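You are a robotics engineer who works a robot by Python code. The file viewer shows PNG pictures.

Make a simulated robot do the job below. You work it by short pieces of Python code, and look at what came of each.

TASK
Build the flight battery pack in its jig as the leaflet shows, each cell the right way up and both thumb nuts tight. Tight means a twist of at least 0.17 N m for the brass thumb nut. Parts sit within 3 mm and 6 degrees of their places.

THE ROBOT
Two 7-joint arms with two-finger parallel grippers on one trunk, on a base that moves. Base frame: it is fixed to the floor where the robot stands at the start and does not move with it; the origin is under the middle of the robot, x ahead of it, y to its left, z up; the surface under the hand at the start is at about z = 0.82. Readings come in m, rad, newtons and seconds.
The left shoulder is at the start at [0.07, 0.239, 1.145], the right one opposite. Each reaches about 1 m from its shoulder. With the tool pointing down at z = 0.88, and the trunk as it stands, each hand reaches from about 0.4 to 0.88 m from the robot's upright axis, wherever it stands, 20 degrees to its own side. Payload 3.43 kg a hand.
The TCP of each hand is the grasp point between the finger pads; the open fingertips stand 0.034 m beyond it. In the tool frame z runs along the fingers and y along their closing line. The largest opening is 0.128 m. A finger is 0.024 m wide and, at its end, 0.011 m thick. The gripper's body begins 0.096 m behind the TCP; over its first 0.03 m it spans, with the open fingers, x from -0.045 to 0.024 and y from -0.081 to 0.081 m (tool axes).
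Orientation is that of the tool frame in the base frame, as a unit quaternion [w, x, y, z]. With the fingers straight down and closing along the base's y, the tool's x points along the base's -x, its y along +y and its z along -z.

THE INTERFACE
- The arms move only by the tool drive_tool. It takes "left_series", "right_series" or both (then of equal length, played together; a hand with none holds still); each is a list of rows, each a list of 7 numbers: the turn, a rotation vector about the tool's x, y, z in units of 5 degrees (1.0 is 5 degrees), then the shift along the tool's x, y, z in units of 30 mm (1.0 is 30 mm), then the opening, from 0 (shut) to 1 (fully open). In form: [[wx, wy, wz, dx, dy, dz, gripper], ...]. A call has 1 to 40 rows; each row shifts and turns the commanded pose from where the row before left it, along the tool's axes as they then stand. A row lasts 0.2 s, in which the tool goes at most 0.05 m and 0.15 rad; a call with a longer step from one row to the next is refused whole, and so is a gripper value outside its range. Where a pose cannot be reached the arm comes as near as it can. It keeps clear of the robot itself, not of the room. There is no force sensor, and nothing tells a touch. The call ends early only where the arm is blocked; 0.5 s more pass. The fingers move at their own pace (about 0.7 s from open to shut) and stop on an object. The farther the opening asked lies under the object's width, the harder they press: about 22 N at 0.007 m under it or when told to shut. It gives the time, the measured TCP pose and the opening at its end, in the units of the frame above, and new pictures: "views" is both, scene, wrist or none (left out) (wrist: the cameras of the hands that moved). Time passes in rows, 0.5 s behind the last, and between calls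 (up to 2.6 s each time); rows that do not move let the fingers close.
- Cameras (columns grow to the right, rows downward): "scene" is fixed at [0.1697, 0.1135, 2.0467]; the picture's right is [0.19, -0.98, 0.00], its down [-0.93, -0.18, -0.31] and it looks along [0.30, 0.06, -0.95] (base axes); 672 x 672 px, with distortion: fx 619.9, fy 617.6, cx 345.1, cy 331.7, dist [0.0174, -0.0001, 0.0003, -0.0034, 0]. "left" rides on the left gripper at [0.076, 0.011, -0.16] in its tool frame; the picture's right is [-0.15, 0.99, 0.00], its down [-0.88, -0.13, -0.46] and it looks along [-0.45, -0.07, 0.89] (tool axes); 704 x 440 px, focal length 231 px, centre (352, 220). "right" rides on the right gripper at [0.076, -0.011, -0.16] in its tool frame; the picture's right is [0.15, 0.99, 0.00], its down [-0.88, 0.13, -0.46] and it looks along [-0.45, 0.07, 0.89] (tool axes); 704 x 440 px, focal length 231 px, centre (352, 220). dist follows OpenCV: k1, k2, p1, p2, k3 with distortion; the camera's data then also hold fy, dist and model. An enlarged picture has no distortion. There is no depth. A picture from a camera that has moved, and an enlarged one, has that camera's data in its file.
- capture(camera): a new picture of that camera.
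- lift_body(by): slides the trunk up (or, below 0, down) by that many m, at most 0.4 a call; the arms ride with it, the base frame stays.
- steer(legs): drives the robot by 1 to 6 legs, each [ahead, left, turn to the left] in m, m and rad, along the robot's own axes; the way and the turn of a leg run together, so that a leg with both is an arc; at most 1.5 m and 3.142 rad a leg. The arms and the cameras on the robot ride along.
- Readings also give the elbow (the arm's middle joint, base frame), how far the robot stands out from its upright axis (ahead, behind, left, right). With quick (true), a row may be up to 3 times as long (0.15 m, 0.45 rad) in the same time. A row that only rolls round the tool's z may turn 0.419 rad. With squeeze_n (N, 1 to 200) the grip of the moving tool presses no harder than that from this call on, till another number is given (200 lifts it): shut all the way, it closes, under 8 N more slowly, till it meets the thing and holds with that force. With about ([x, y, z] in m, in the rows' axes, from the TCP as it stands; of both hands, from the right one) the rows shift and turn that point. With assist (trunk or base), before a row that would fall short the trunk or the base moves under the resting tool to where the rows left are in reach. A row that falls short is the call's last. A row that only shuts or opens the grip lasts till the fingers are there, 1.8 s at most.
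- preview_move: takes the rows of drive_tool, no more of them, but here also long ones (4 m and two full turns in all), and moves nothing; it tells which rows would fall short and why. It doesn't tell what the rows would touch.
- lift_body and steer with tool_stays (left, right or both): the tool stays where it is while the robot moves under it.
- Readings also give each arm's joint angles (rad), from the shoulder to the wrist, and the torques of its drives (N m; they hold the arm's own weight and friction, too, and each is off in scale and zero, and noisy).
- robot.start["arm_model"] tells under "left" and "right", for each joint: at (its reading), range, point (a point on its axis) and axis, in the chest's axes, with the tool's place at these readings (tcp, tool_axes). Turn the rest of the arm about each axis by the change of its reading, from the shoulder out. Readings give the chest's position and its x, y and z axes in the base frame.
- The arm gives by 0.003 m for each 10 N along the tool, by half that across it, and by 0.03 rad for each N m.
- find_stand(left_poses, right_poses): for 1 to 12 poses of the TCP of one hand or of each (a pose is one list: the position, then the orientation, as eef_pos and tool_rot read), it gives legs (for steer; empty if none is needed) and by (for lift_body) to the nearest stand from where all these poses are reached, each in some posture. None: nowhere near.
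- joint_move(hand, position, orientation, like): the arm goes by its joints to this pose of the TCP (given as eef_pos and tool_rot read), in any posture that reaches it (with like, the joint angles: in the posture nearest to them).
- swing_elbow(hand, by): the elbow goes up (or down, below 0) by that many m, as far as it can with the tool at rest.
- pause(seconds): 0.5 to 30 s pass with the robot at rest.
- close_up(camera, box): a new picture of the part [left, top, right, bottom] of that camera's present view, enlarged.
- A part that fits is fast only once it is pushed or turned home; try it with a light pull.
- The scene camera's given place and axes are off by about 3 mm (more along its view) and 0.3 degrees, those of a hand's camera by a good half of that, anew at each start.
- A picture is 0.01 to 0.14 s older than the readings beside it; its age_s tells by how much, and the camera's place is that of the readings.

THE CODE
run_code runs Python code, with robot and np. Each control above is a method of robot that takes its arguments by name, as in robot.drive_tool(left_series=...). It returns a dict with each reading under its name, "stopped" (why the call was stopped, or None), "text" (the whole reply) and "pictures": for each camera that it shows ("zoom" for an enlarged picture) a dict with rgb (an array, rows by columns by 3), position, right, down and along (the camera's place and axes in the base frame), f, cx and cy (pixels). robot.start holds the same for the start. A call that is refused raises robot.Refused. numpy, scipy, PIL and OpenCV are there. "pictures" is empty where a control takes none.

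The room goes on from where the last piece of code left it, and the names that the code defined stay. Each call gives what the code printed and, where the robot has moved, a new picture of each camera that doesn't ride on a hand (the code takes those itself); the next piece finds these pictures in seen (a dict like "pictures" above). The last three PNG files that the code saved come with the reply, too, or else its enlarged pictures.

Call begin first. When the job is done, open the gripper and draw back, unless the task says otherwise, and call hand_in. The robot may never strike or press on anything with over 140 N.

Request:
begin()

```text
The code runs in /workdir/runs/start0.
clock: 0.0
left_eef_pos: [0.3713, 0.5434, 1.1155]
left_tool_rot: [0.0, 0.0, 1.0, 0.0]
left_gripper_width: 0.1279
left_joint angles: [0.323, 2.03, -0.115, 2.007, 2.061, -1.588, 0.339]
left_joint torques: [4.92, 18.77, 8.5, -5.24, 0.12, -0.17, 0.05]
left_elbow: [0.0424, 0.6269, 1.332]
right_eef_pos: [0.4403, 0.0364, 1.1759]
right_tool_rot: [-0.001, 0.0, 1.0, -0.001]
right_gripper_width: 0.1279
right_joint angles: [1.803, 0.124, -1.072, 1.805, -1.192, 2.009, -1.316]
right_joint torques: [25.71, 1.5, 7.91, -1.43, -0.13, -0.05, 0.07]
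right_elbow: [0.4832, -0.2645, 1.2591]
trunk travel left (down, up): [-0.625, 0.315]
robot x, y, heading: [0.0015, 0.0007, -0.001]
stands out: [0.561, 0.299, 0.71, 0.334]
chest position: [0.0028, 0.0018, 1.144]
chest axes: [[1.0, 0.0, -0.0029], [0.0, 1.0, -0.0021], [0.0029, 0.0021, 1.0]]
at 0 s; pictures: scene
```

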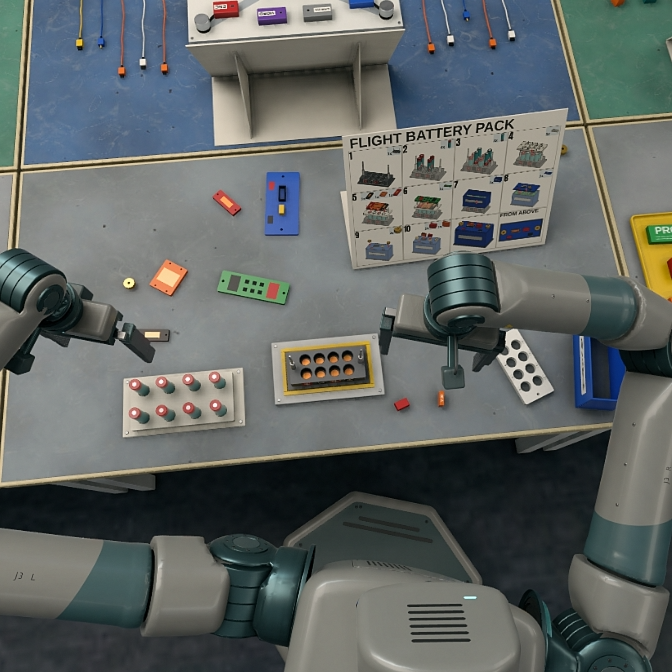

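```python
import os, pprint
from PIL import Image
print(os.getcwd())
print(robot.start.keys())
pprint.pprint(robot.start['arm_model'])
r = robot.close_up(camera='scene', box=[335,100,575,275])
z=r['pictures']['zoom']; print(z['rgb'].shape, {k:v for k,v in z.items() if k!='rgb'})
print(r['text'])
```

```text
/workdir/runs/start0
dict_keys(['stopped', 'text', 'clock', 'left_eef_pos', 'left_tool_rot', 'left_gripper_width', 'left_joint angles', 'left_joint torques', 'left_elbow', 'right_eef_pos', 'right_tool_rot', 'right_gripper_width', 'right_joint angles', 'right_joint torques', 'right_elbow', 'trunk travel left (down, up)', 'robot x, y, heading', 'stands out', 'chest position', 'chest axes', 'pictures', 'arm_model'])
{'left': {'at': [0.32306,
                 2.02982,
                 -0.11554,
                 2.00643,
                 2.06141,
                 -1.58912,
                 0.33842],
          'axis': [[0.0, -1.0, -0.0021],
                   [0.9473, -0.0007, 0.3203],
                   [0.1419, -0.8956, -0.4216],
                   [0.176, 0.442, -0.8796],
                   [-0.943, 0.332, -0.0219],
                   [-0.332, -0.9433, -0.0048],
                   [-0.005, -0.0033, 1.0]],
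          'point': [[0.0667, 0.1609, 0.0009],
                    [0.0667, 0.2371, 0.001],
                    [0.0484, 0.3522, 0.0552],
                    [0.0377, 0.6224, 0.1889],
                    [0.1484, 0.6138, 0.2067],
                    [0.3643, 0.5378, 0.2117],
                    [0.3646, 0.538, 0.1567]],
          'range': [[-1.15192, 2.96706],
                    [-0.40143, 2.56563],
                    [-2.56563, 2.56563],
                    [0.03491, 2.51327],
                    [-2.86234, 2.86234],
                    [-2.00713, 2.00713],
                    [-3.00197, 3.00197]],
          'slides': [False, False, False, False, False, False, False],
          'tcp': [0.3655, 0.5386, -0.0243],
          'tool_axes': [[-1.0, 0.0, -0.005],
                        [0.0, 1.0, 0.0033],
                        [0.005, 0.0033, -1.0]]},
 'right': {'at': [1.80362,
                  0.12339,
                  -1.07076,
                  1.80502,
                  -1.19206,
                  2.00905,
                  -1.31545],
           'axis': [[0.0, -1.0, -0.0021],
                    [0.2335, 0.002, -0.9724],
                    [0.965, -0.1236, 0.2315],
                    [-0.2623, -0.4775, 0.8386],
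                    [-0.2307, 0.8748, 0.426],
                    [-0.9676, -0.2525, -0.0055],
                    [0.0048, 0.0032, -1.0]],
           'point': [[0.0667, -0.1657, 0.0002],
                     [0.0667, -0.2418, 0.0001],
                     [0.1907, -0.2577, 0.0298],
                     [0.4798, -0.2664, 0.1153],
                     [0.4856, -0.1695, 0.1723],
                     [0.4328, 0.0308, 0.2698],
                     [0.433, 0.0309, 0.2148]],
           'range': [[-1.15192, 2.96706],
                     [-0.40143, 2.56563],
                     [-2.56563, 2.56563],
                     [0.03491, 2.51327],
                     [-2.86234, 2.86234],
                     [-2.00713, 2.00713],
                     [-3.00197, 3.00197]],
           'slides': [False, False, False, False, False, False, False],
           'tcp': [0.4339, 0.0315, 0.0338],
           'tool_axes': [[-1.0, 0.0002, -0.0048],
                         [0.0002, 1.0, 0.0032],
                         [0.0048, 0.0032, -1.0]]}}
(672, 672, 3) {'position': array([0.1697, 0.1135, 2.0467]), 'right': array([ 0.1922, -0.9814,  0.    ]), 'down': array([-0.9343, -0.183 , -0.306 ]), 'along': array([ 0.3003,  0.0588, -0.952 ]), 'f': 1733.6, 'cx': 28.0, 'cy': 740.1, 'age_s': 0.014}
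2.80 times; it has an f, cx and cy of its own
at 0 s; pictures: 002_zoom.png
```

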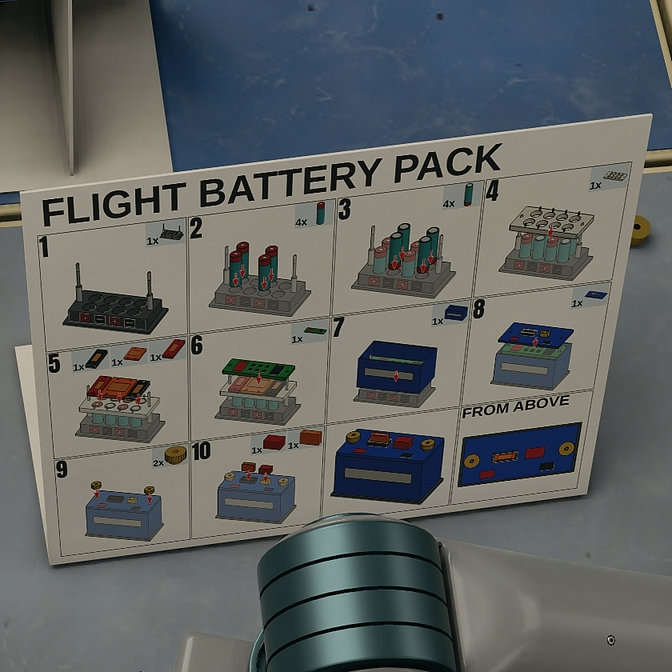

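```python
def zoom(cam, box, name=None):
    r = robot.close_up(camera=cam, box=box)
    z = r['pictures']['zoom']
    if name: Image.fromarray(z['rgb']).save(name)
    return z
z=zoom('scene',[346,160,406,220],'a.png')
z=zoom('scene',[398,152,458,212],'b.png')
z=zoom('scene',[452,145,512,205],'c.png')
```

```text
at 0 s; pictures: a.png, b.png, c.png
```

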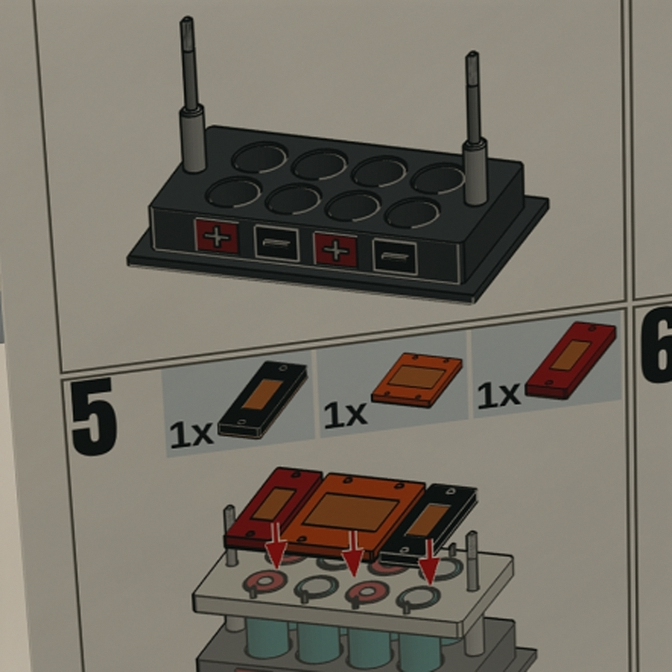

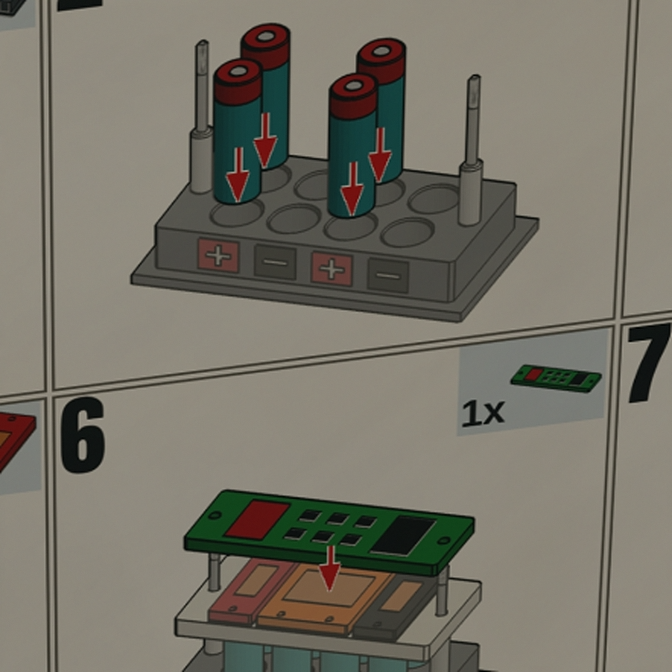

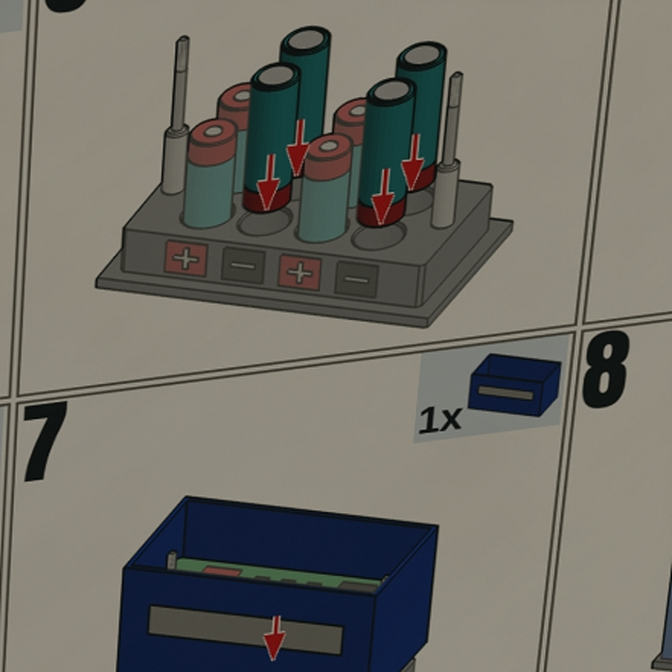

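```python
z=zoom('scene',[503,138,563,198],'a.png')
z=zoom('scene',[495,180,555,240],'b.png')
z=zoom('scene',[445,195,505,255],'c.png')
```

```text
at 0 s; pictures: a.png, b.png, c.png
```

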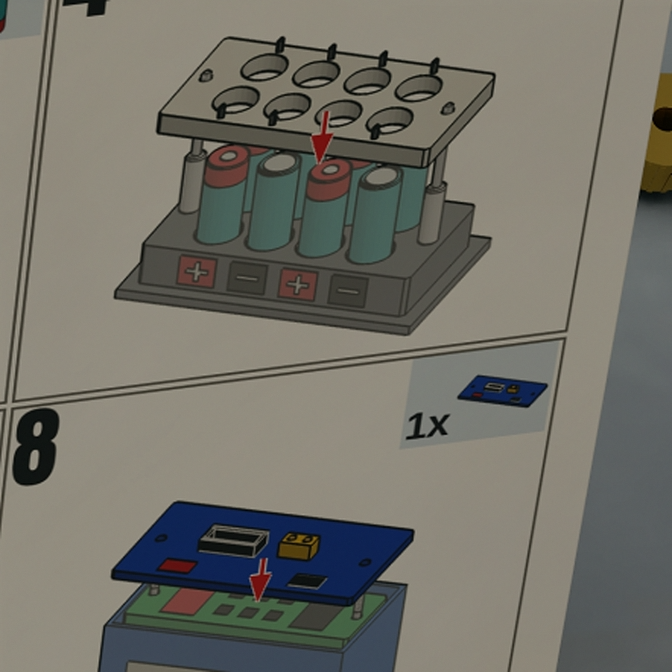

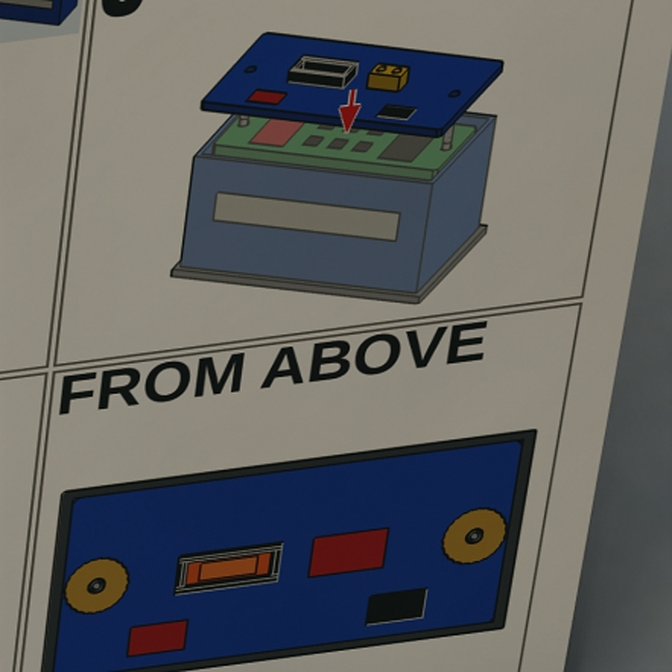

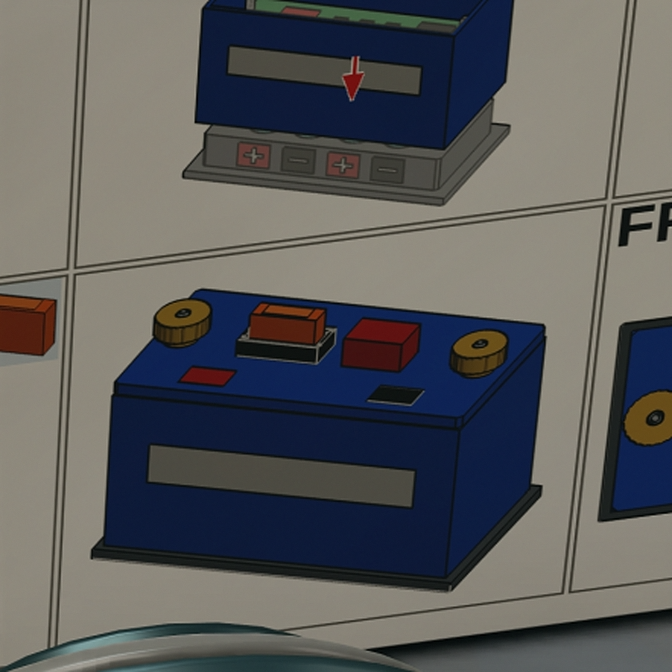

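```python
z=zoom('scene',[350,215,410,275],'a.png')
z=zoom('scene',[398,208,458,268],'b.png')
z=zoom('scene',[490,200,550,260],'c.png')
```

```text
at 0 s; pictures: a.png, b.png, c.png
```

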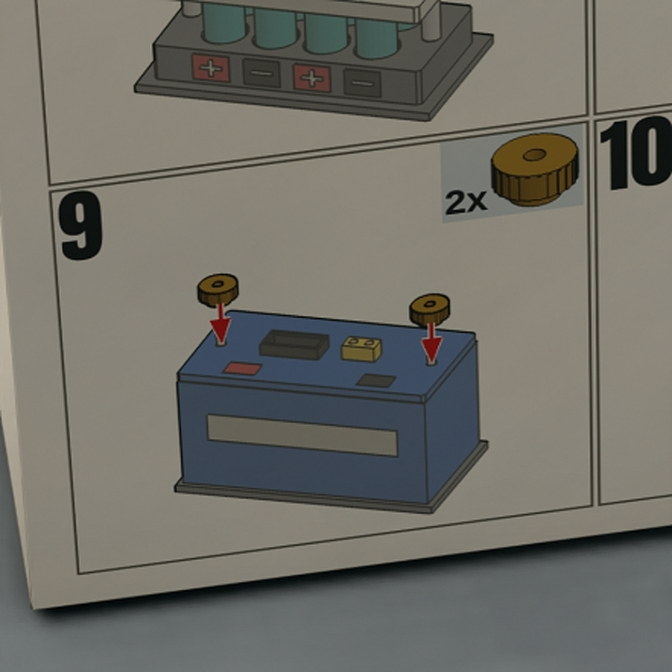

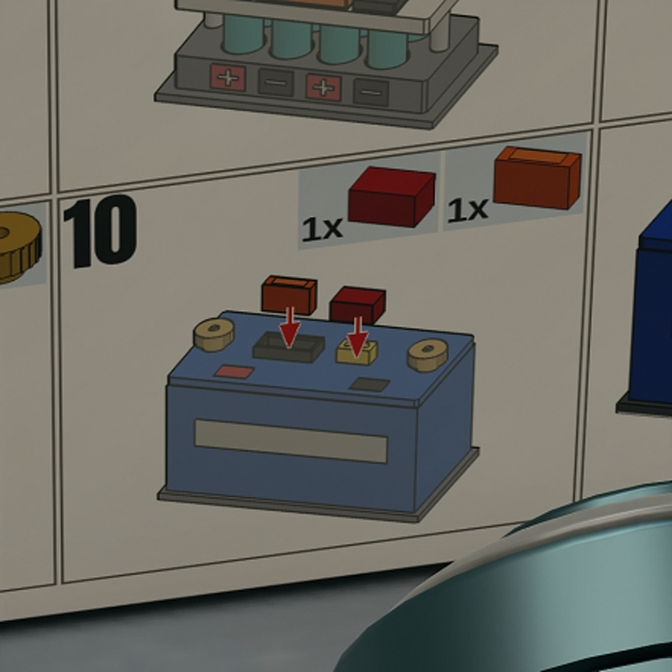

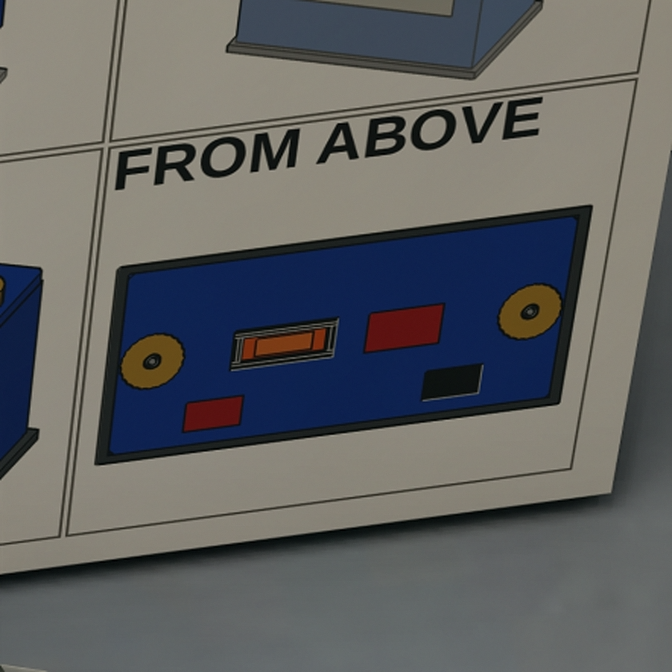

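```python
z=zoom('scene',[265,310,395,440],'a.png')
z=zoom('scene',[115,335,255,475],'b.png')
z=zoom('scene',[110,160,310,360],'c.png')
```

```text
at 0 s; pictures: a.png, b.png, c.png
```

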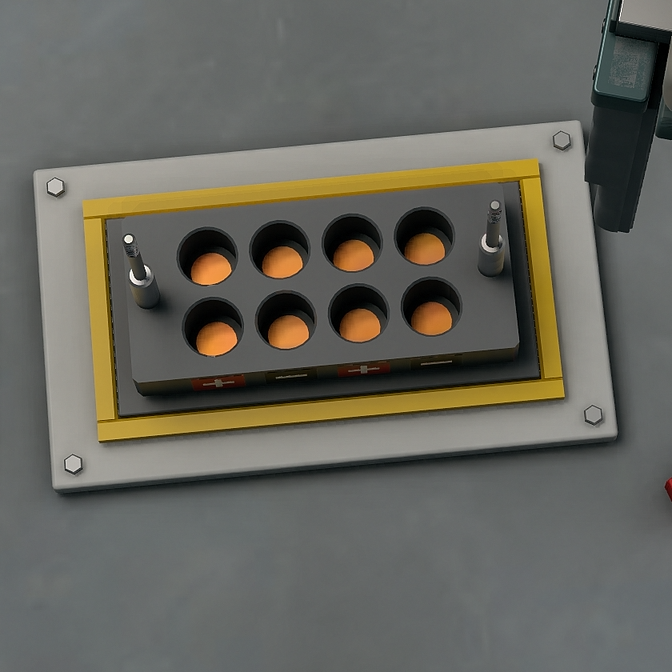

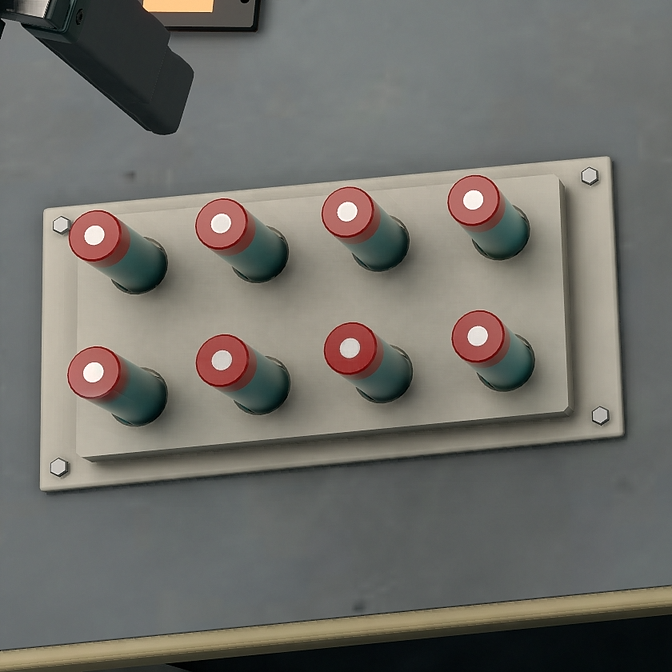

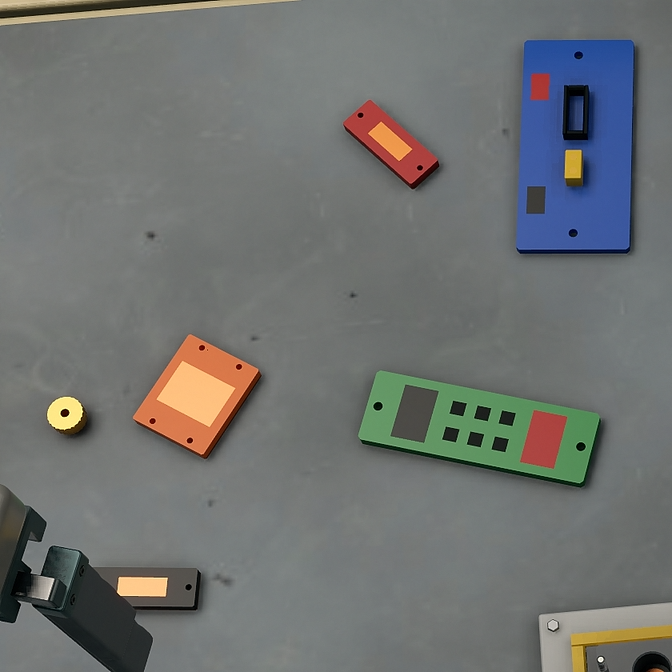

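```python
z=zoom('scene',[480,290,660,470],'a.png')
z=zoom('scene',[380,365,460,445],'b.png')
z=zoom('scene',[520,100,620,200],'c.png')
```

```text
at 0 s; pictures: a.png, b.png, c.png
```

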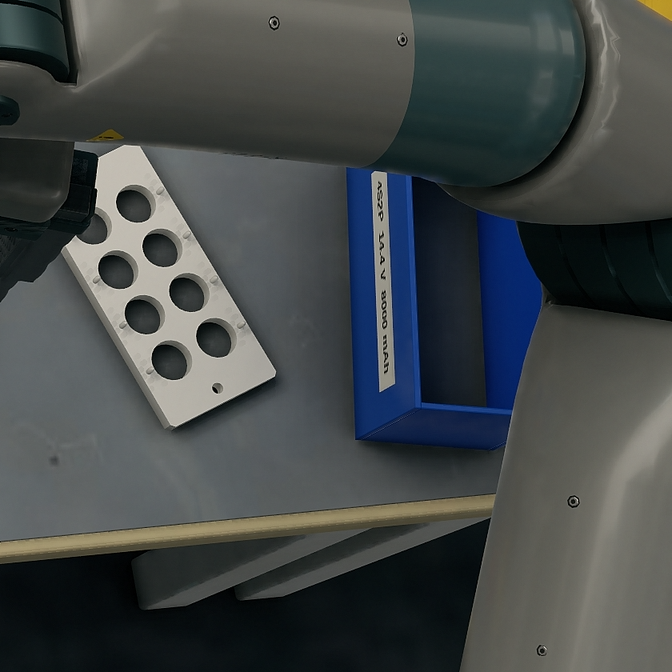

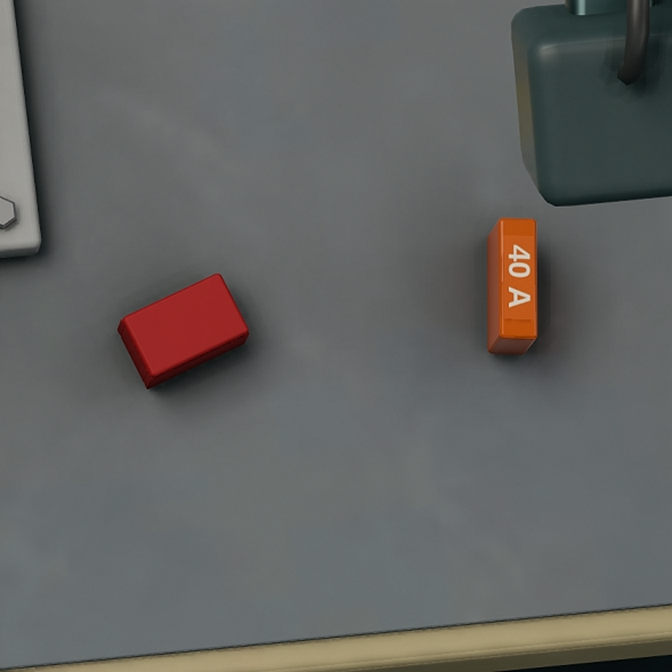

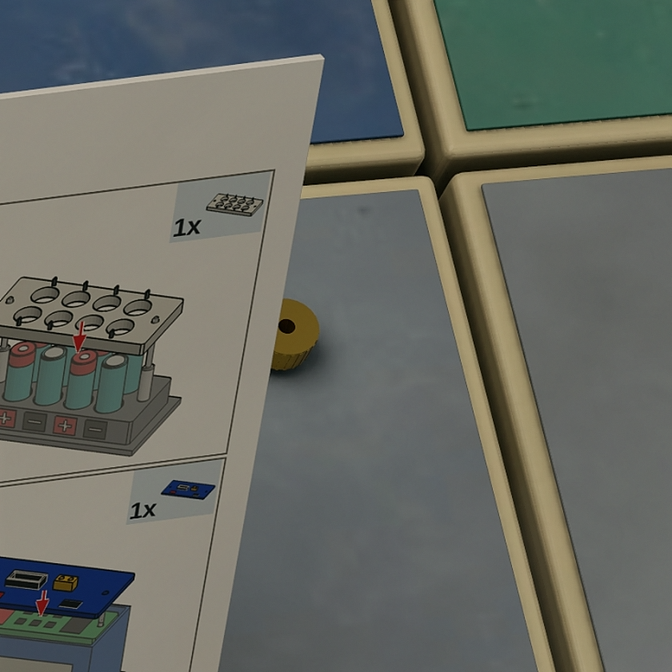

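```python
for c in ['left','right']:
    r=robot.capture(camera=c); p=r['pictures'][c]
    Image.fromarray(p['rgb']).save(c+'.png'); print(c,{k:v for k,v in p.items() if k!='rgb'})
print({k:v for k,v in robot.start['pictures']['scene'].items() if k!='rgb'})
```

```text
left {'position': array([0.2963, 0.5538, 1.2761]), 'right': array([ 0.1458,  0.9893, -0.0011]), 'down': array([ 0.8814, -0.1294,  0.4543]), 'along': array([ 0.4494, -0.0672, -0.8908]), 'f': 230.7, 'cx': 352.0, 'cy': 220.0, 'age_s': 0.017}
right {'position': array([0.3656, 0.0253, 1.3354]), 'right': array([-0.1463,  0.9893, -0.002 ]), 'down': array([0.8808, 0.1312, 0.4549]), 'along': array([ 0.4503,  0.0648, -0.8905]), 'f': 230.7, 'cx': 352.0, 'cy': 220.0, 'age_s': 0.018}
{'position': array([0.1697, 0.1135, 2.0467]), 'right': array([ 0.1922, -0.9814,  0.    ]), 'down': array([-0.9343, -0.183 , -0.306 ]), 'along': array([ 0.3003,  0.0588, -0.952 ]), 'f': 619.9, 'cx': 345.1, 'cy': 331.7, 'fy': 617.6, 'dist': array([ 0.0174, -0.0001,  0.0003, -0.0034,  0.    ]), 'model': 'radial', 'age_s': 0.014}
at 0 s; pictures: left.png, right.png
```

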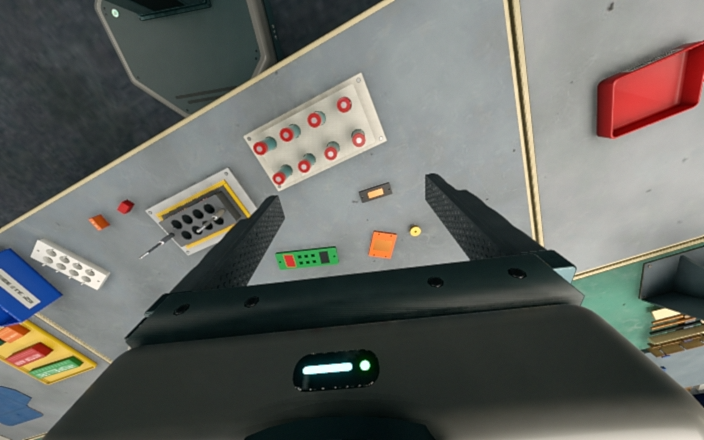

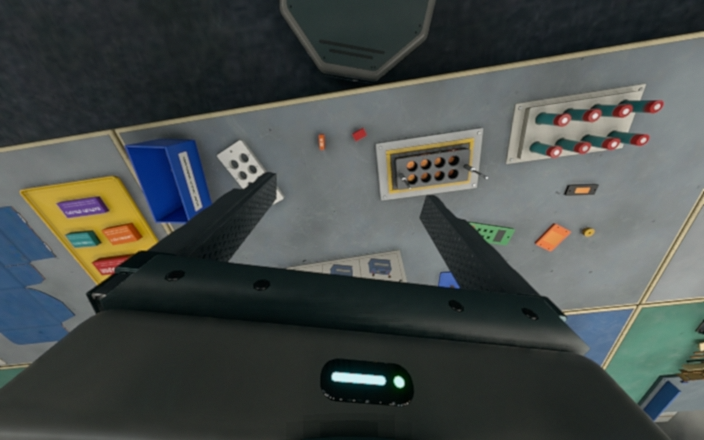

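```python
lib = r'''
import numpy as np, cv2, json, pickle
from PIL import Image, ImageDraw
from scipy.spatial.transform import Rotation as Rot
from scipy.optimize import least_squares
np.set_printoptions(precision=4, suppress=True, linewidth=150)
A=np.array
def q2R(q): return Rot.from_quat([q[1],q[2],q[3],q[0]]).as_matrix()
def R2q(R):
    x,y,z,w=Rot.from_matrix(R).as_quat(); return [float(w),float(x),float(y),float(z)]
def Rz(d): return Rot.from_euler('z',d,degrees=True).as_matrix()
def Ry(d): return Rot.from_euler('y',d,degrees=True).as_matrix()
def Rx(d): return Rot.from_euler('x',d,degrees=True).as_matrix()
R0=np.diag([-1.,1.,-1.])
def Rdown(yaw): return Rz(yaw)@R0
def camR(p):
    M=np.column_stack([p['right'],p['down'],p['along']]); U,_,Vt=np.linalg.svd(M); return U@Vt
def ray0(p,uv):
    fx=p['f']; fy=p.get('fy',fx)
    if 'dist' in p:
        K=A([[fx,0,p['cx']],[0,fy,p['cy']],[0,0,1.]])
        n=cv2.undistortPoints(A([[uv]],float),K,A(p['dist']))[0,0]
    else: n=[(uv[0]-p['cx'])/fx,(uv[1]-p['cy'])/fy]
    d=camR(p)@A([n[0],n[1],1.]); return A(p['position']),d/np.linalg.norm(d)
def onz(p,uv,z):
    o,d=ray0(p,uv); return o+d*(z-o[2])/d[2]
def proj(p,X):
    X=np.atleast_2d(A(X,float)); c=(X-p['position'])@camR(p)
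    x=c[:,0]/c[:,2]; y=c[:,1]/c[:,2]
    if 'dist' in p:
        k1,k2,p1,p2,k3=p['dist']; r2=x*x+y*y; s=1+k1*r2+k2*r2*r2+k3*r2**3
        x,y=x*s+2*p1*x*y+p2*(r2+2*x*x), y*s+p1*(r2+2*y*y)+2*p2*x*y
    o=np.column_stack([p['f']*x+p['cx'],p.get('fy',p['f'])*y+p['cy']])
    return o[0] if len(o)==1 else o
def tri(obs):
    M=np.zeros((3,3)); b=np.zeros(3); rs=[]
    for p,uv in obs:
        o,d=ray0(p,uv); P=np.eye(3)-np.outer(d,d); M+=P; b+=P@o; rs.append((o,P))
    X=np.linalg.solve(M,b); return X,A([np.linalg.norm(P@(X-o)) for o,P in rs])
'''
open('lib0.py','w').write(lib); exec(lib)
S0=robot.start['pictures']['scene']
for n,uv in dict(jig=(327,368),rack=(183,402),white=(526,366),case=(595,375),lid=(283,203),red=(227,202),orange=(168,277),black=(153,335),green=(254,288),nut1=(129,284),nut2=(563,151),cap=(402,404),fuse=(441,400),leafL=(353,268),leafR=(545,244),edgeL=(2,484),edgeR=(610,427),farL=(22,168),farR=(582,125)).items():
    print(n,onz(S0,uv,0.82))
```

```text
jig [0.473  0.2105 0.82  ]
rack [0.3491 0.4785 0.82  ]
white [ 0.5553 -0.188   0.82  ]
case [ 0.5634 -0.3277  0.82  ]
lid [0.8263 0.3826 0.82  ]
red [0.8046 0.505  0.82  ]
orange [0.6048 0.5831 0.82  ]
black [0.4734 0.5772 0.82  ]
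green [0.6155 0.3978 0.82  ]
nut1 [0.5734 0.6592 0.82  ]
nut2 [ 1.0814 -0.2178  0.82  ]
cap [0.4287 0.048  0.82  ]
fuse [ 0.4518 -0.0276  0.82  ]
leafL [0.7016 0.2003 0.82  ]
leafR [ 0.8381 -0.1999  0.82  ]
edgeL [0.1305 0.7715 0.82  ]
edgeR [ 0.4625 -0.3642  0.82  ]
farL [0.7984 0.9757 0.82  ]
farR [ 1.16   -0.2551  0.82  ]
at 0 s; pictures: none, as the robot has not moved
```

```python
lib = r'''
ST={'last':robot.start,'grip':{'left':1.0,'right':1.0},'cmd':{}}
def upd(r):
    if 'left_eef_pos' in r: ST['last']=r
    return r
def pose(h):
    r=ST['last']; return A(r[h+'_eef_pos'],float), q2R(r[h+'_tool_rot'])
def width(h): return ST['last'][h+'_gripper_width']
def joints(h): return A(ST['last'][h+'_joint angles'])
def torq(h): return A(ST['last'][h+'_joint torques'])
def rows_between(p0,Ra,p1,Rb,g,step=0.03,astep=0.12,n=None):
    rv=Rot.from_matrix(Ra.T@Rb).as_rotvec(); d=A(p1)-p0
    if n is None: n=max(1,int(np.ceil(max(np.linalg.norm(d)/step,np.linalg.norm(rv)/astep)-1e-9)))
    rows=[]; Rc=Ra.copy(); dR=Rot.from_rotvec(rv/n).as_matrix()
    for i in range(n):
        rows.append(list(map(float,np.r_[rv/n/np.radians(5),Rc.T@d/n/0.03,g]))); Rc=Rc@dR
    return rows
def state(h):
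    p,R=pose(h); e=Rot.from_matrix(R@R0.T).as_euler('ZYX',degrees=True)
    print(h,'p',p,'ypr',np.round(e,2),'w',width(h),'q',np.round(joints(h),2))
'''
open('lib1.py','w').write(lib); exec(lib)
p,R=pose('right')
rows=rows_between(p,R,A([0.45,-0.2,1.15]),Rdown(16.3),1.0)
r=robot.preview_move(right_series=rows); print(r['text'])
r=upd(robot.drive_tool(right_series=rows)); print(r['text']); state('right')
for i in range(3):
    r=upd(robot.drive_tool(right_series=[[0,0,0,0,0,0,1]])); state('right'); print(r['clock'])
```

```text
every row is in reach
clock: 2.3
left_eef_pos: [0.3716, 0.5439, 1.1151]
left_tool_rot: [-0.001, 0.0, 1.0, -0.001]
left_gripper_width: 0.1279
left_joint angles: [0.323, 2.026, -0.119, 2.002, 2.059, -1.59, 0.335]
left_joint torques: [5.26, 19.28, 9.34, -4.65, 0.09, -0.1, 0.14]
left_elbow: [0.0449, 0.628, 1.3287]
right_eef_pos: [0.4502, -0.2009, 1.1493]
right_tool_rot: [0.002, -0.141, 0.99, 0.0]
right_gripper_width: 0.1279
right_joint angles: [2.0, 0.773, -1.389, 2.087, -1.058, 1.815, -2.018]
right_joint torques: [21.3, -2.55, 7.29, -3.29, 0.0, 0.05, 0.04]
right_elbow: [0.366, -0.5159, 1.289]
right joints allow a turn about the tool's z of: [5.585, -1.047]
trunk travel left (down, up): [-0.625, 0.315]
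robot x, y, heading: [0.0015, 0.0007, -0.001]
stands out: [0.499, 0.299, 0.71, 0.589]
chest position: [0.004, 0.0017, 1.1446]
chest axes: [[1.0, 0.0001, -0.0026], [-0.0001, 1.0, -0.0013], [0.0026, 0.0013, 1.0]]
right p [ 0.4502 -0.2009  1.1493] ypr [16.21 -0.23 -0.03] w 0.1279 q [ 2.    0.77 -1.39  2.09 -1.06  1.82 -2.02]
right p [ 0.4512 -0.2017  1.1477] ypr [16.21 -0.24  0.08] w 0.1279 q [ 2.    0.78 -1.39  2.09 -1.06  1.82 -2.02]
3.5
right p [ 0.451  -0.2019  1.1478] ypr [16.21 -0.24  0.08] w 0.1279 q [ 2.    0.78 -1.39  2.09 -1.05  1.82 -2.02]
3.7
right p [ 0.451  -0.2019  1.1478] ypr [16.21 -0.24  0.08] w 0.1279 q [ 2.    0.78 -1.39  2.09 -1.05  1.82 -2.02]
4.0
at 4 s; pictures: scene
```

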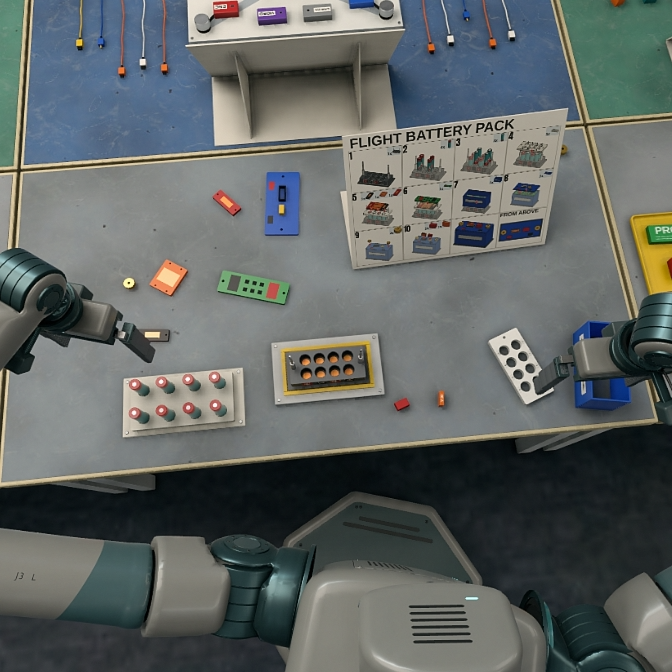

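```python
def step(h,d=(0,0,0),w=(0,0,0),g=None,extra=0,**kw):
    p,R=pose(h)
    if g is None: g=ST['grip'][h]
    ST['grip'][h]=g
    row=list(map(float,np.r_[R.T@A(w)/5,R.T@A(d)/0.03,g]))
    return upd(robot.drive_tool(**{h+'_series':[row]+[[0,0,0,0,0,0,g]]*extra},**kw))
for d in [(0,0,0.001)]*4+[(0,0,-0.001)]*4+[(0.001,0,0)]*3+[(-0.001,0,0)]*3+[(0,0.02,0),(0,0,0),(0,-0.02,0),(0,0,0)]:
    r=step('right',d); print(d,r['clock'],end=' '); state('right')
```

```text
(0, 0, 0.001) 4.6 right p [ 0.4496 -0.2024  1.1503] ypr [16.21 -0.24  0.08] w 0.1279 q [ 2.    0.78 -1.39  2.09 -1.05  1.82 -2.02]
(0, 0, 0.001) 5.2 right p [ 0.45   -0.2019  1.1528] ypr [16.21 -0.24  0.08] w 0.1279 q [ 2.    0.78 -1.38  2.09 -1.05  1.82 -2.02]
(0, 0, 0.001) 5.8 right p [ 0.4495 -0.202   1.1532] ypr [16.21 -0.23 -0.03] w 0.1279 q [ 2.    0.78 -1.38  2.09 -1.05  1.82 -2.02]
(0, 0, 0.001) 6.5 right p [ 0.4486 -0.2015  1.1537] ypr [16.1  -0.23 -0.03] w 0.1279 q [ 2.04  0.78 -1.42  2.08 -1.04  1.8  -2.03]
(0, 0, -0.001) 7.1 right p [ 0.4501 -0.2006  1.1528] ypr [16.21 -0.23 -0.03] w 0.1279 q [ 2.04  0.78 -1.42  2.08 -1.04  1.8  -2.03]
(0, 0, -0.001) 7.6 right p [ 0.4501 -0.2003  1.1519] ypr [16.21 -0.23 -0.03] w 0.1279 q [ 2.03  0.78 -1.42  2.09 -1.04  1.8  -2.03]
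(0, 0, -0.001) 7.9 right p [ 0.4501 -0.2004  1.1515] ypr [16.21 -0.24  0.08] w 0.1279 q [ 2.03  0.78 -1.42  2.09 -1.04  1.8  -2.03]
(0, 0, -0.001) 8.4 right p [ 0.4494 -0.2005  1.1499] ypr [16.21 -0.24  0.08] w 0.1279 q [ 2.03  0.78 -1.42  2.09 -1.05  1.79 -2.03]
(0.001, 0, 0) 8.7 right p [ 0.4494 -0.2005  1.1497] ypr [16.21 -0.24  0.08] w 0.1279 q [ 2.03  0.78 -1.42  2.09 -1.05  1.79 -2.03]
(0.001, 0, 0) 9.3 right p [ 0.4497 -0.2006  1.1505] ypr [16.21 -0.24  0.08] w 0.1279 q [ 2.03  0.78 -1.42  2.09 -1.05  1.79 -2.03]
(0.001, 0, 0) 9.8 right p [ 0.4531 -0.2012  1.1506] ypr [16.1  -0.24  0.08] w 0.1279 q [ 2.03  0.78 -1.42  2.08 -1.05  1.8  -2.03]
(-0.001, 0, 0) 10.3 right p [ 0.4528 -0.2014  1.1509] ypr [16.21 -0.23 -0.03] w 0.1279 q [ 2.03  0.78 -1.42  2.08 -1.05  1.8  -2.03]
(-0.001, 0, 0) 10.9 right p [ 0.4504 -0.2007  1.151 ] ypr [16.21 -0.23 -0.03] w 0.1279 q [ 2.03  0.78 -1.42  2.09 -1.05  1.8  -2.03]
(-0.001, 0, 0) 11.6 right p [ 0.4492 -0.2012  1.1513] ypr [16.21 -0.23 -0.03] w 0.1279 q [ 2.03  0.78 -1.42  2.09 -1.05  1.8  -2.03]
(0, 0.02, 0) 12.5 right p [ 0.4493 -0.1799  1.1498] ypr [16.1  -0.23 -0.03] w 0.1279 q [ 2.03  0.73 -1.42  2.09 -1.04  1.78 -1.98]
(0, 0, 0) 12.8 right p [ 0.4495 -0.1797  1.1497] ypr [16.1  -0.23 -0.03] w 0.1279 q [ 2.02  0.73 -1.42  2.09 -1.04  1.78 -1.98]
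(0, -0.02, 0) 13.6 right p [ 0.4482 -0.2008  1.1489] ypr [16.21 -0.24  0.08] w 0.1279 q [ 2.03  0.78 -1.43  2.09 -1.04  1.79 -2.03]
(0, 0, 0) 13.8 right p [ 0.4482 -0.2009  1.149 ] ypr [16.21 -0.23 -0.03] w 0.1279 q [ 2.03  0.78 -1.43  2.09 -1.04  1.79 -2.03]
at 14 s; pictures: scene
```

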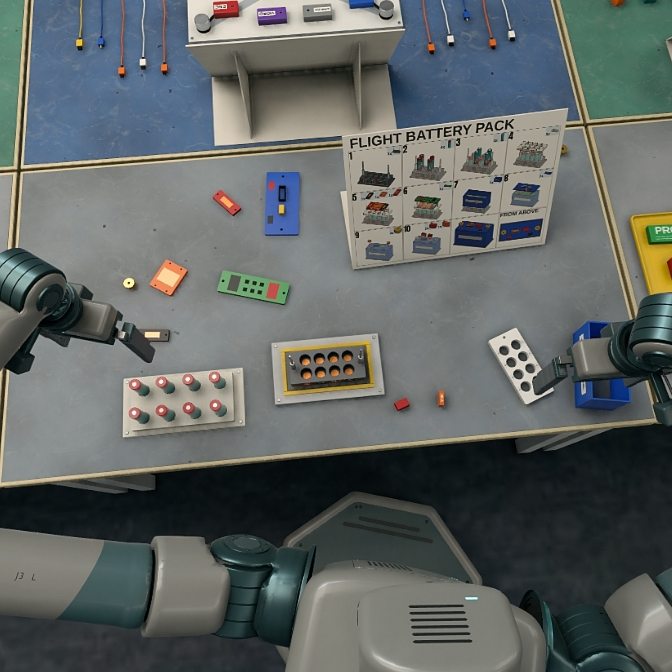

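```python
lib = r'''
def cmd(h):
    if h not in ST['cmd']: ST['cmd'][h]=pose(h)
    return ST['cmd'][h]
def resync(h): ST['cmd'][h]=pose(h)
def play(h,rows,**kw):
    r=None
    for i in range(0,len(rows),40):
        r=upd(robot.drive_tool(**{h+'_series':rows[i:i+40]},**kw))
        if r['stopped']:
            print('STOPPED:',r['stopped']); resync(h); return r
    return r
def path(h,wps,g=None,step=0.03,astep=0.12,settle=1,check=True,**kw):
    # wps: list of (pos,R) from the commanded pose
    if g is None: g=ST['grip'][h]
    p,R=cmd(h); rows=[]
    for p1,R1 in wps:
        p1=p if p1 is None else A(p1,float); R1=R if R1 is None else R1
        rows+=rows_between(p,R,p1,R1,g,step,astep); p,R=p1,R1
    rows+=[[0,0,0,0,0,0,float(g)]]*settle
    if check and len(rows)<=40:
        t=robot.preview_move(**{h+'_series':rows})['text']
        if 'every row is in reach' not in t: raise RuntimeError('preview: '+t)
    ST['grip'][h]=g; ST['cmd'][h]=(p,R)
    r=play(h,rows,**kw)
    if r['stopped']: raise RuntimeError('stopped: '+str(r['stopped']))
    return r
def goto(h,p=None,R=None,**kw): return path(h,[(p,R)],**kw)
def rel(h,d,**kw): return goto(h,cmd(h)[0]+A(d,float),None,**kw)
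def grip(h,w,n=1,**kw):
    g=float(min(1,max(0,w/0.128))); ST['grip'][h]=g
    return upd(robot.drive_tool(**{h+'_series':[[0,0,0,0,0,0,g]]*n},**kw))
def err(h):
    p,R=pose(h); pc,Rc=cmd(h)
    return (p-pc)*1000, np.degrees(Rot.from_matrix(R@Rc.T).as_rotvec())
def tag(p,cam):
    p=dict(p); p['cam']=cam
    if cam!='scene': p['tool']=pose(cam); p['cmd']=cmd(cam); p['w']=width(cam)
    return p
def cap(cam,name=None):
    p=tag(robot.capture(camera=cam)['pictures'][cam],cam)
    if name: Image.fromarray(p['rgb']).save(name)
    return p
def zoom(cam,box,name=None):
    z=tag(robot.close_up(camera=cam,box=[int(round(b)) for b in box])['pictures']['zoom'],cam)
    if name: Image.fromarray(z['rgb']).save(name)
    return z
YAW=16.3
RJ=Rz(YAW)
def NT(n,t,z): return RJ@A([n,t,z],float)
def toNT(X): return A(X)@RJ
'''
open('lib2.py','w').write(lib); exec(lib)
ST['cmd']['right']=(A([0.45,-0.2,1.15]),Rdown(16.3))
resync('left')
goto('left',NT(0.52,0.07,1.03),Rdown(YAW)); state('left'); print(err('left'))
p=cap('left','a.png')
z=zoom('left',[290,100,410,220],'b.png'); print(z['rgb'].shape,z['f'],z['cx'],z['cy'])
```

```text
left p [0.4792 0.2123 1.0323] ypr [16.21  0.06  0.36] w 0.1279 q [-0.75  2.46  0.88  2.16  2.04 -1.18  1.45]
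(array([-0.2521, -0.8331,  2.3   ]), array([ 0.3241,  0.1622, -0.0884]))
(440, 704, 3) 845.9 359.3 440.0
at 18 s; pictures: scene, a.png, b.png
```

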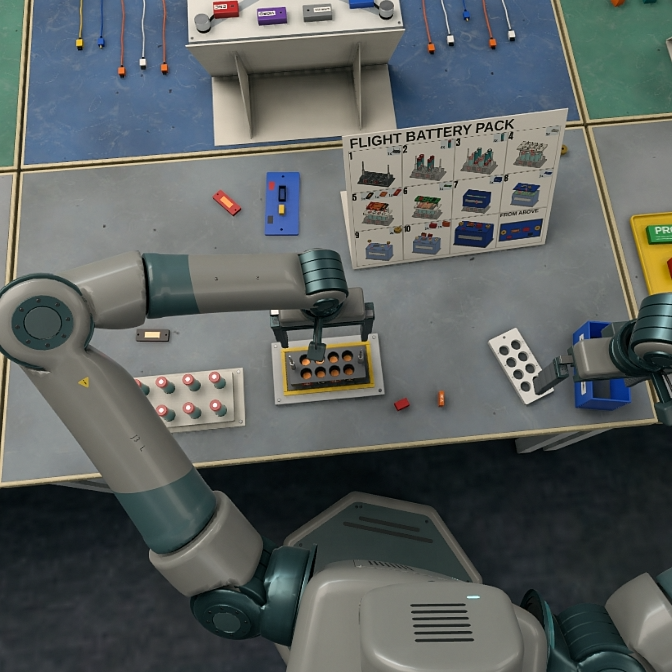

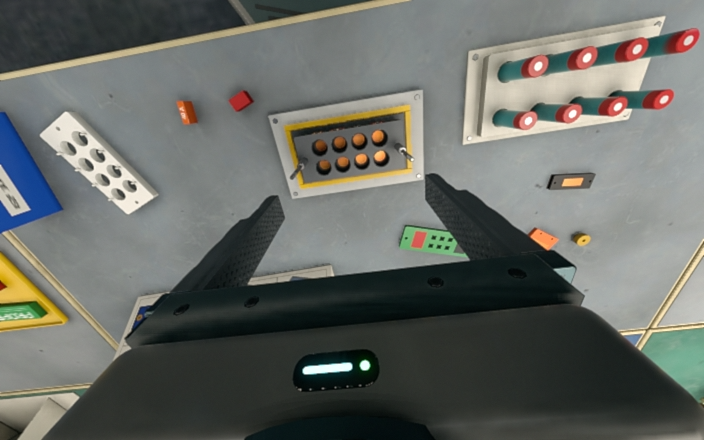

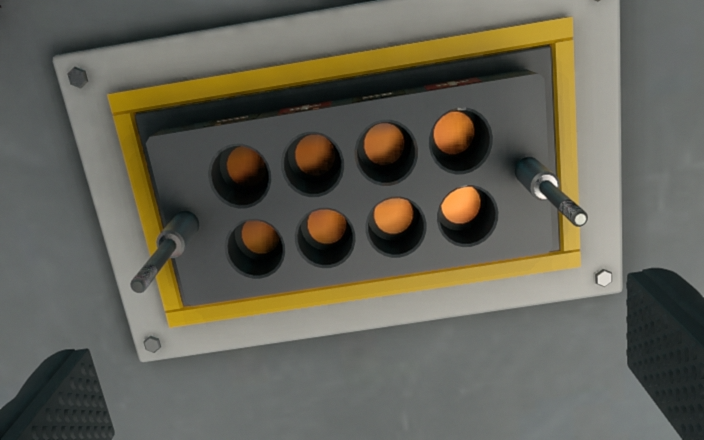

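```python
lib = r'''
CAL={}   # cam -> (dt, drot) in camera axes
def fixcam(p):
    p=dict(p)
    if 'raw' not in p: p['raw']=(A(p['position']),camR(p))
    o,R=p['raw']
    if p.get('cam') in CAL:
        c=CAL[p['cam']]; o=o+R@c[:3]; R=R@Rot.from_rotvec(c[3:6]).as_matrix()
    return setpose(p,o,R)
def setpose(p,o,R):
    p=dict(p); p['position']=A(o); p['right'],p['down'],p['along']=R[:,0],R[:,1],R[:,2]; return p
def mosaic(cam,box,k=6):
    W,H=(672,672) if cam=='scene' else (704,440)
    l,t,r,b=box; l=max(0,int(l)); t=max(0,int(t)); r=min(W,int(np.ceil(r))); b=min(H,int(np.ceil(b)))
    tw,th=(int(672/k),int(672/k)) if cam=='scene' else (int(round(88/k))*8,int(round(88/k))*5)
    tiles=[]
    nx=max(1,int(np.ceil((r-l-4)/(tw-4)))); ny=max(1,int(np.ceil((b-t-4)/(th-4))))
    for j in range(ny):
        for i in range(nx):
            x=min(l+i*(tw-4),W-tw); y=min(t+j*(th-4),H-th)
            tiles.append(zoom(cam,[x,y,x+tw,y+th]))
    f=tiles[0]['f']; cx=max(z['cx'] for z in tiles); cy=max(z['cy'] for z in tiles)
    h,w=tiles[0]['rgb'].shape[:2]
    OW=int(max(cx-z['cx'] for z in tiles))+w; OH=int(max(cy-z['cy'] for z in tiles))+h
    acc=np.zeros((OH,OW,3),np.float32); ws=np.zeros((OH,OW),np.float32)
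    wt=np.minimum.outer(np.minimum(np.arange(h)+1,h-np.arange(h)),np.minimum(np.arange(w)+1,w-np.arange(w))).astype(np.float32).clip(0,20)
    for z in tiles:
        s=f/z['f']; M=A([[s,0,cx-s*z['cx']+0.5*(s-1)],[0,s,cy-s*z['cy']+0.5*(s-1)]])
        im=cv2.warpAffine(z['rgb'].astype(np.float32),M,(OW,OH),borderMode=cv2.BORDER_REPLICATE); ww=cv2.warpAffine(wt,M,(OW,OH))
        acc+=im*ww[...,None]; ws+=ww
    p=dict(tiles[0]); p['rgb']=(acc/np.maximum(ws,1e-6)[...,None]).round().clip(0,255).astype(np.uint8); p['cx']=cx; p['cy']=cy
    return fixcam(p)
def look(cam,X,k=6,m=4):
    p=cap(cam); uv=np.atleast_2d(proj(p,X)); lo=uv.min(0)-m; hi=uv.max(0)+m
    return mosaic(cam,[lo[0],lo[1],hi[0],hi[1]],k)
def boxpts(n,t,z): return A([NT(a,b,c) for a in n for b in t for c in z])
def save(im,name,maxw=1400,gamma=1.0):
    if isinstance(im,dict): im=im['rgb']
    if gamma!=1: im=(255*(im/255.)**gamma).astype(np.uint8)
    s=min(1,maxw/max(im.shape[:2]))
    if s<1: im=cv2.resize(im,None,fx=s,fy=s,interpolation=cv2.INTER_AREA); print(name,'scaled by',s)
    Image.fromarray(im).save(name)
def ortho(p,z,n,t,res=0.0002,grid=0.01,gamma=1.0):
    # top view on the plane z: up = +n, right = -t
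    ns=np.arange(n[1],n[0],-res); ts=np.arange(t[1],t[0],-res)
    T,N=np.meshgrid(ts,ns); X=np.stack([N,T,np.full_like(N,z)],-1).reshape(-1,3)@RJ.T
    uv=(proj(p,X)-0.5).reshape(len(ns),len(ts),2).astype(np.float32)
    im=cv2.remap(p['rgb'],uv[...,0],uv[...,1],cv2.INTER_LINEAR)
    if gamma!=1: im=(255*(im/255.)**gamma).astype(np.uint8)
    if grid:
        for a in np.arange(np.ceil(n[0]/grid),n[1]/grid)*grid:
            y=int(round((n[1]-a)/res)); cv2.line(im,(0,y),(12,y),(255,255,0),1); cv2.putText(im,'%d'%round(a*1000),(14,y+4),0,0.4,(255,255,0),1)
        for a in np.arange(np.ceil(t[0]/grid),t[1]/grid)*grid:
            x=int(round((t[1]-a)/res)); cv2.line(im,(x,0),(x,12),(255,255,0),1); cv2.putText(im,'%d'%round(a*1000),(x-12,24),0,0.4,(255,255,0),1)
    return im
'''
open('lib3.py','w').write(lib); exec(lib)
r=upd(robot.lift_body(by=0.12,tool_stays='both')); print(r['stopped']); state('left'); state('right'); print(err('left'),err('right'))
import time; t0=time.time()
JB=boxpts((0.445,0.58),(-0.04,0.18),(0.82,0.85)); JB=np.vstack([JB,boxpts((0.51,),(0.0,0.14),(0.94,))])
V=[]
V.append(look('left',JB)); print(time.time()-t0, V[0]['rgb'].shape)
save(V[0],'a.png')
```

```text
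None
left p [0.4785 0.2126 1.0306] ypr [16.21  0.06  0.36] w 0.1279 q [-0.95  2.5   0.77  2.22  1.76 -0.99  1.61]
right p [ 0.4498 -0.2012  1.1495] ypr [16.1  -0.24  0.08] w 0.1279 q [ 1.85  0.82 -1.52  2.26 -1.27  1.64 -1.97]
(array([-0.9521, -0.5331,  0.6   ]), array([ 0.3241,  0.1622, -0.0884])) (array([-0.2, -1.2, -0.5]), array([ 0.1459, -0.2107, -0.2019]))
4.0725061893463135 (856, 1384, 3)
at 20 s; pictures: scene, a.png
```

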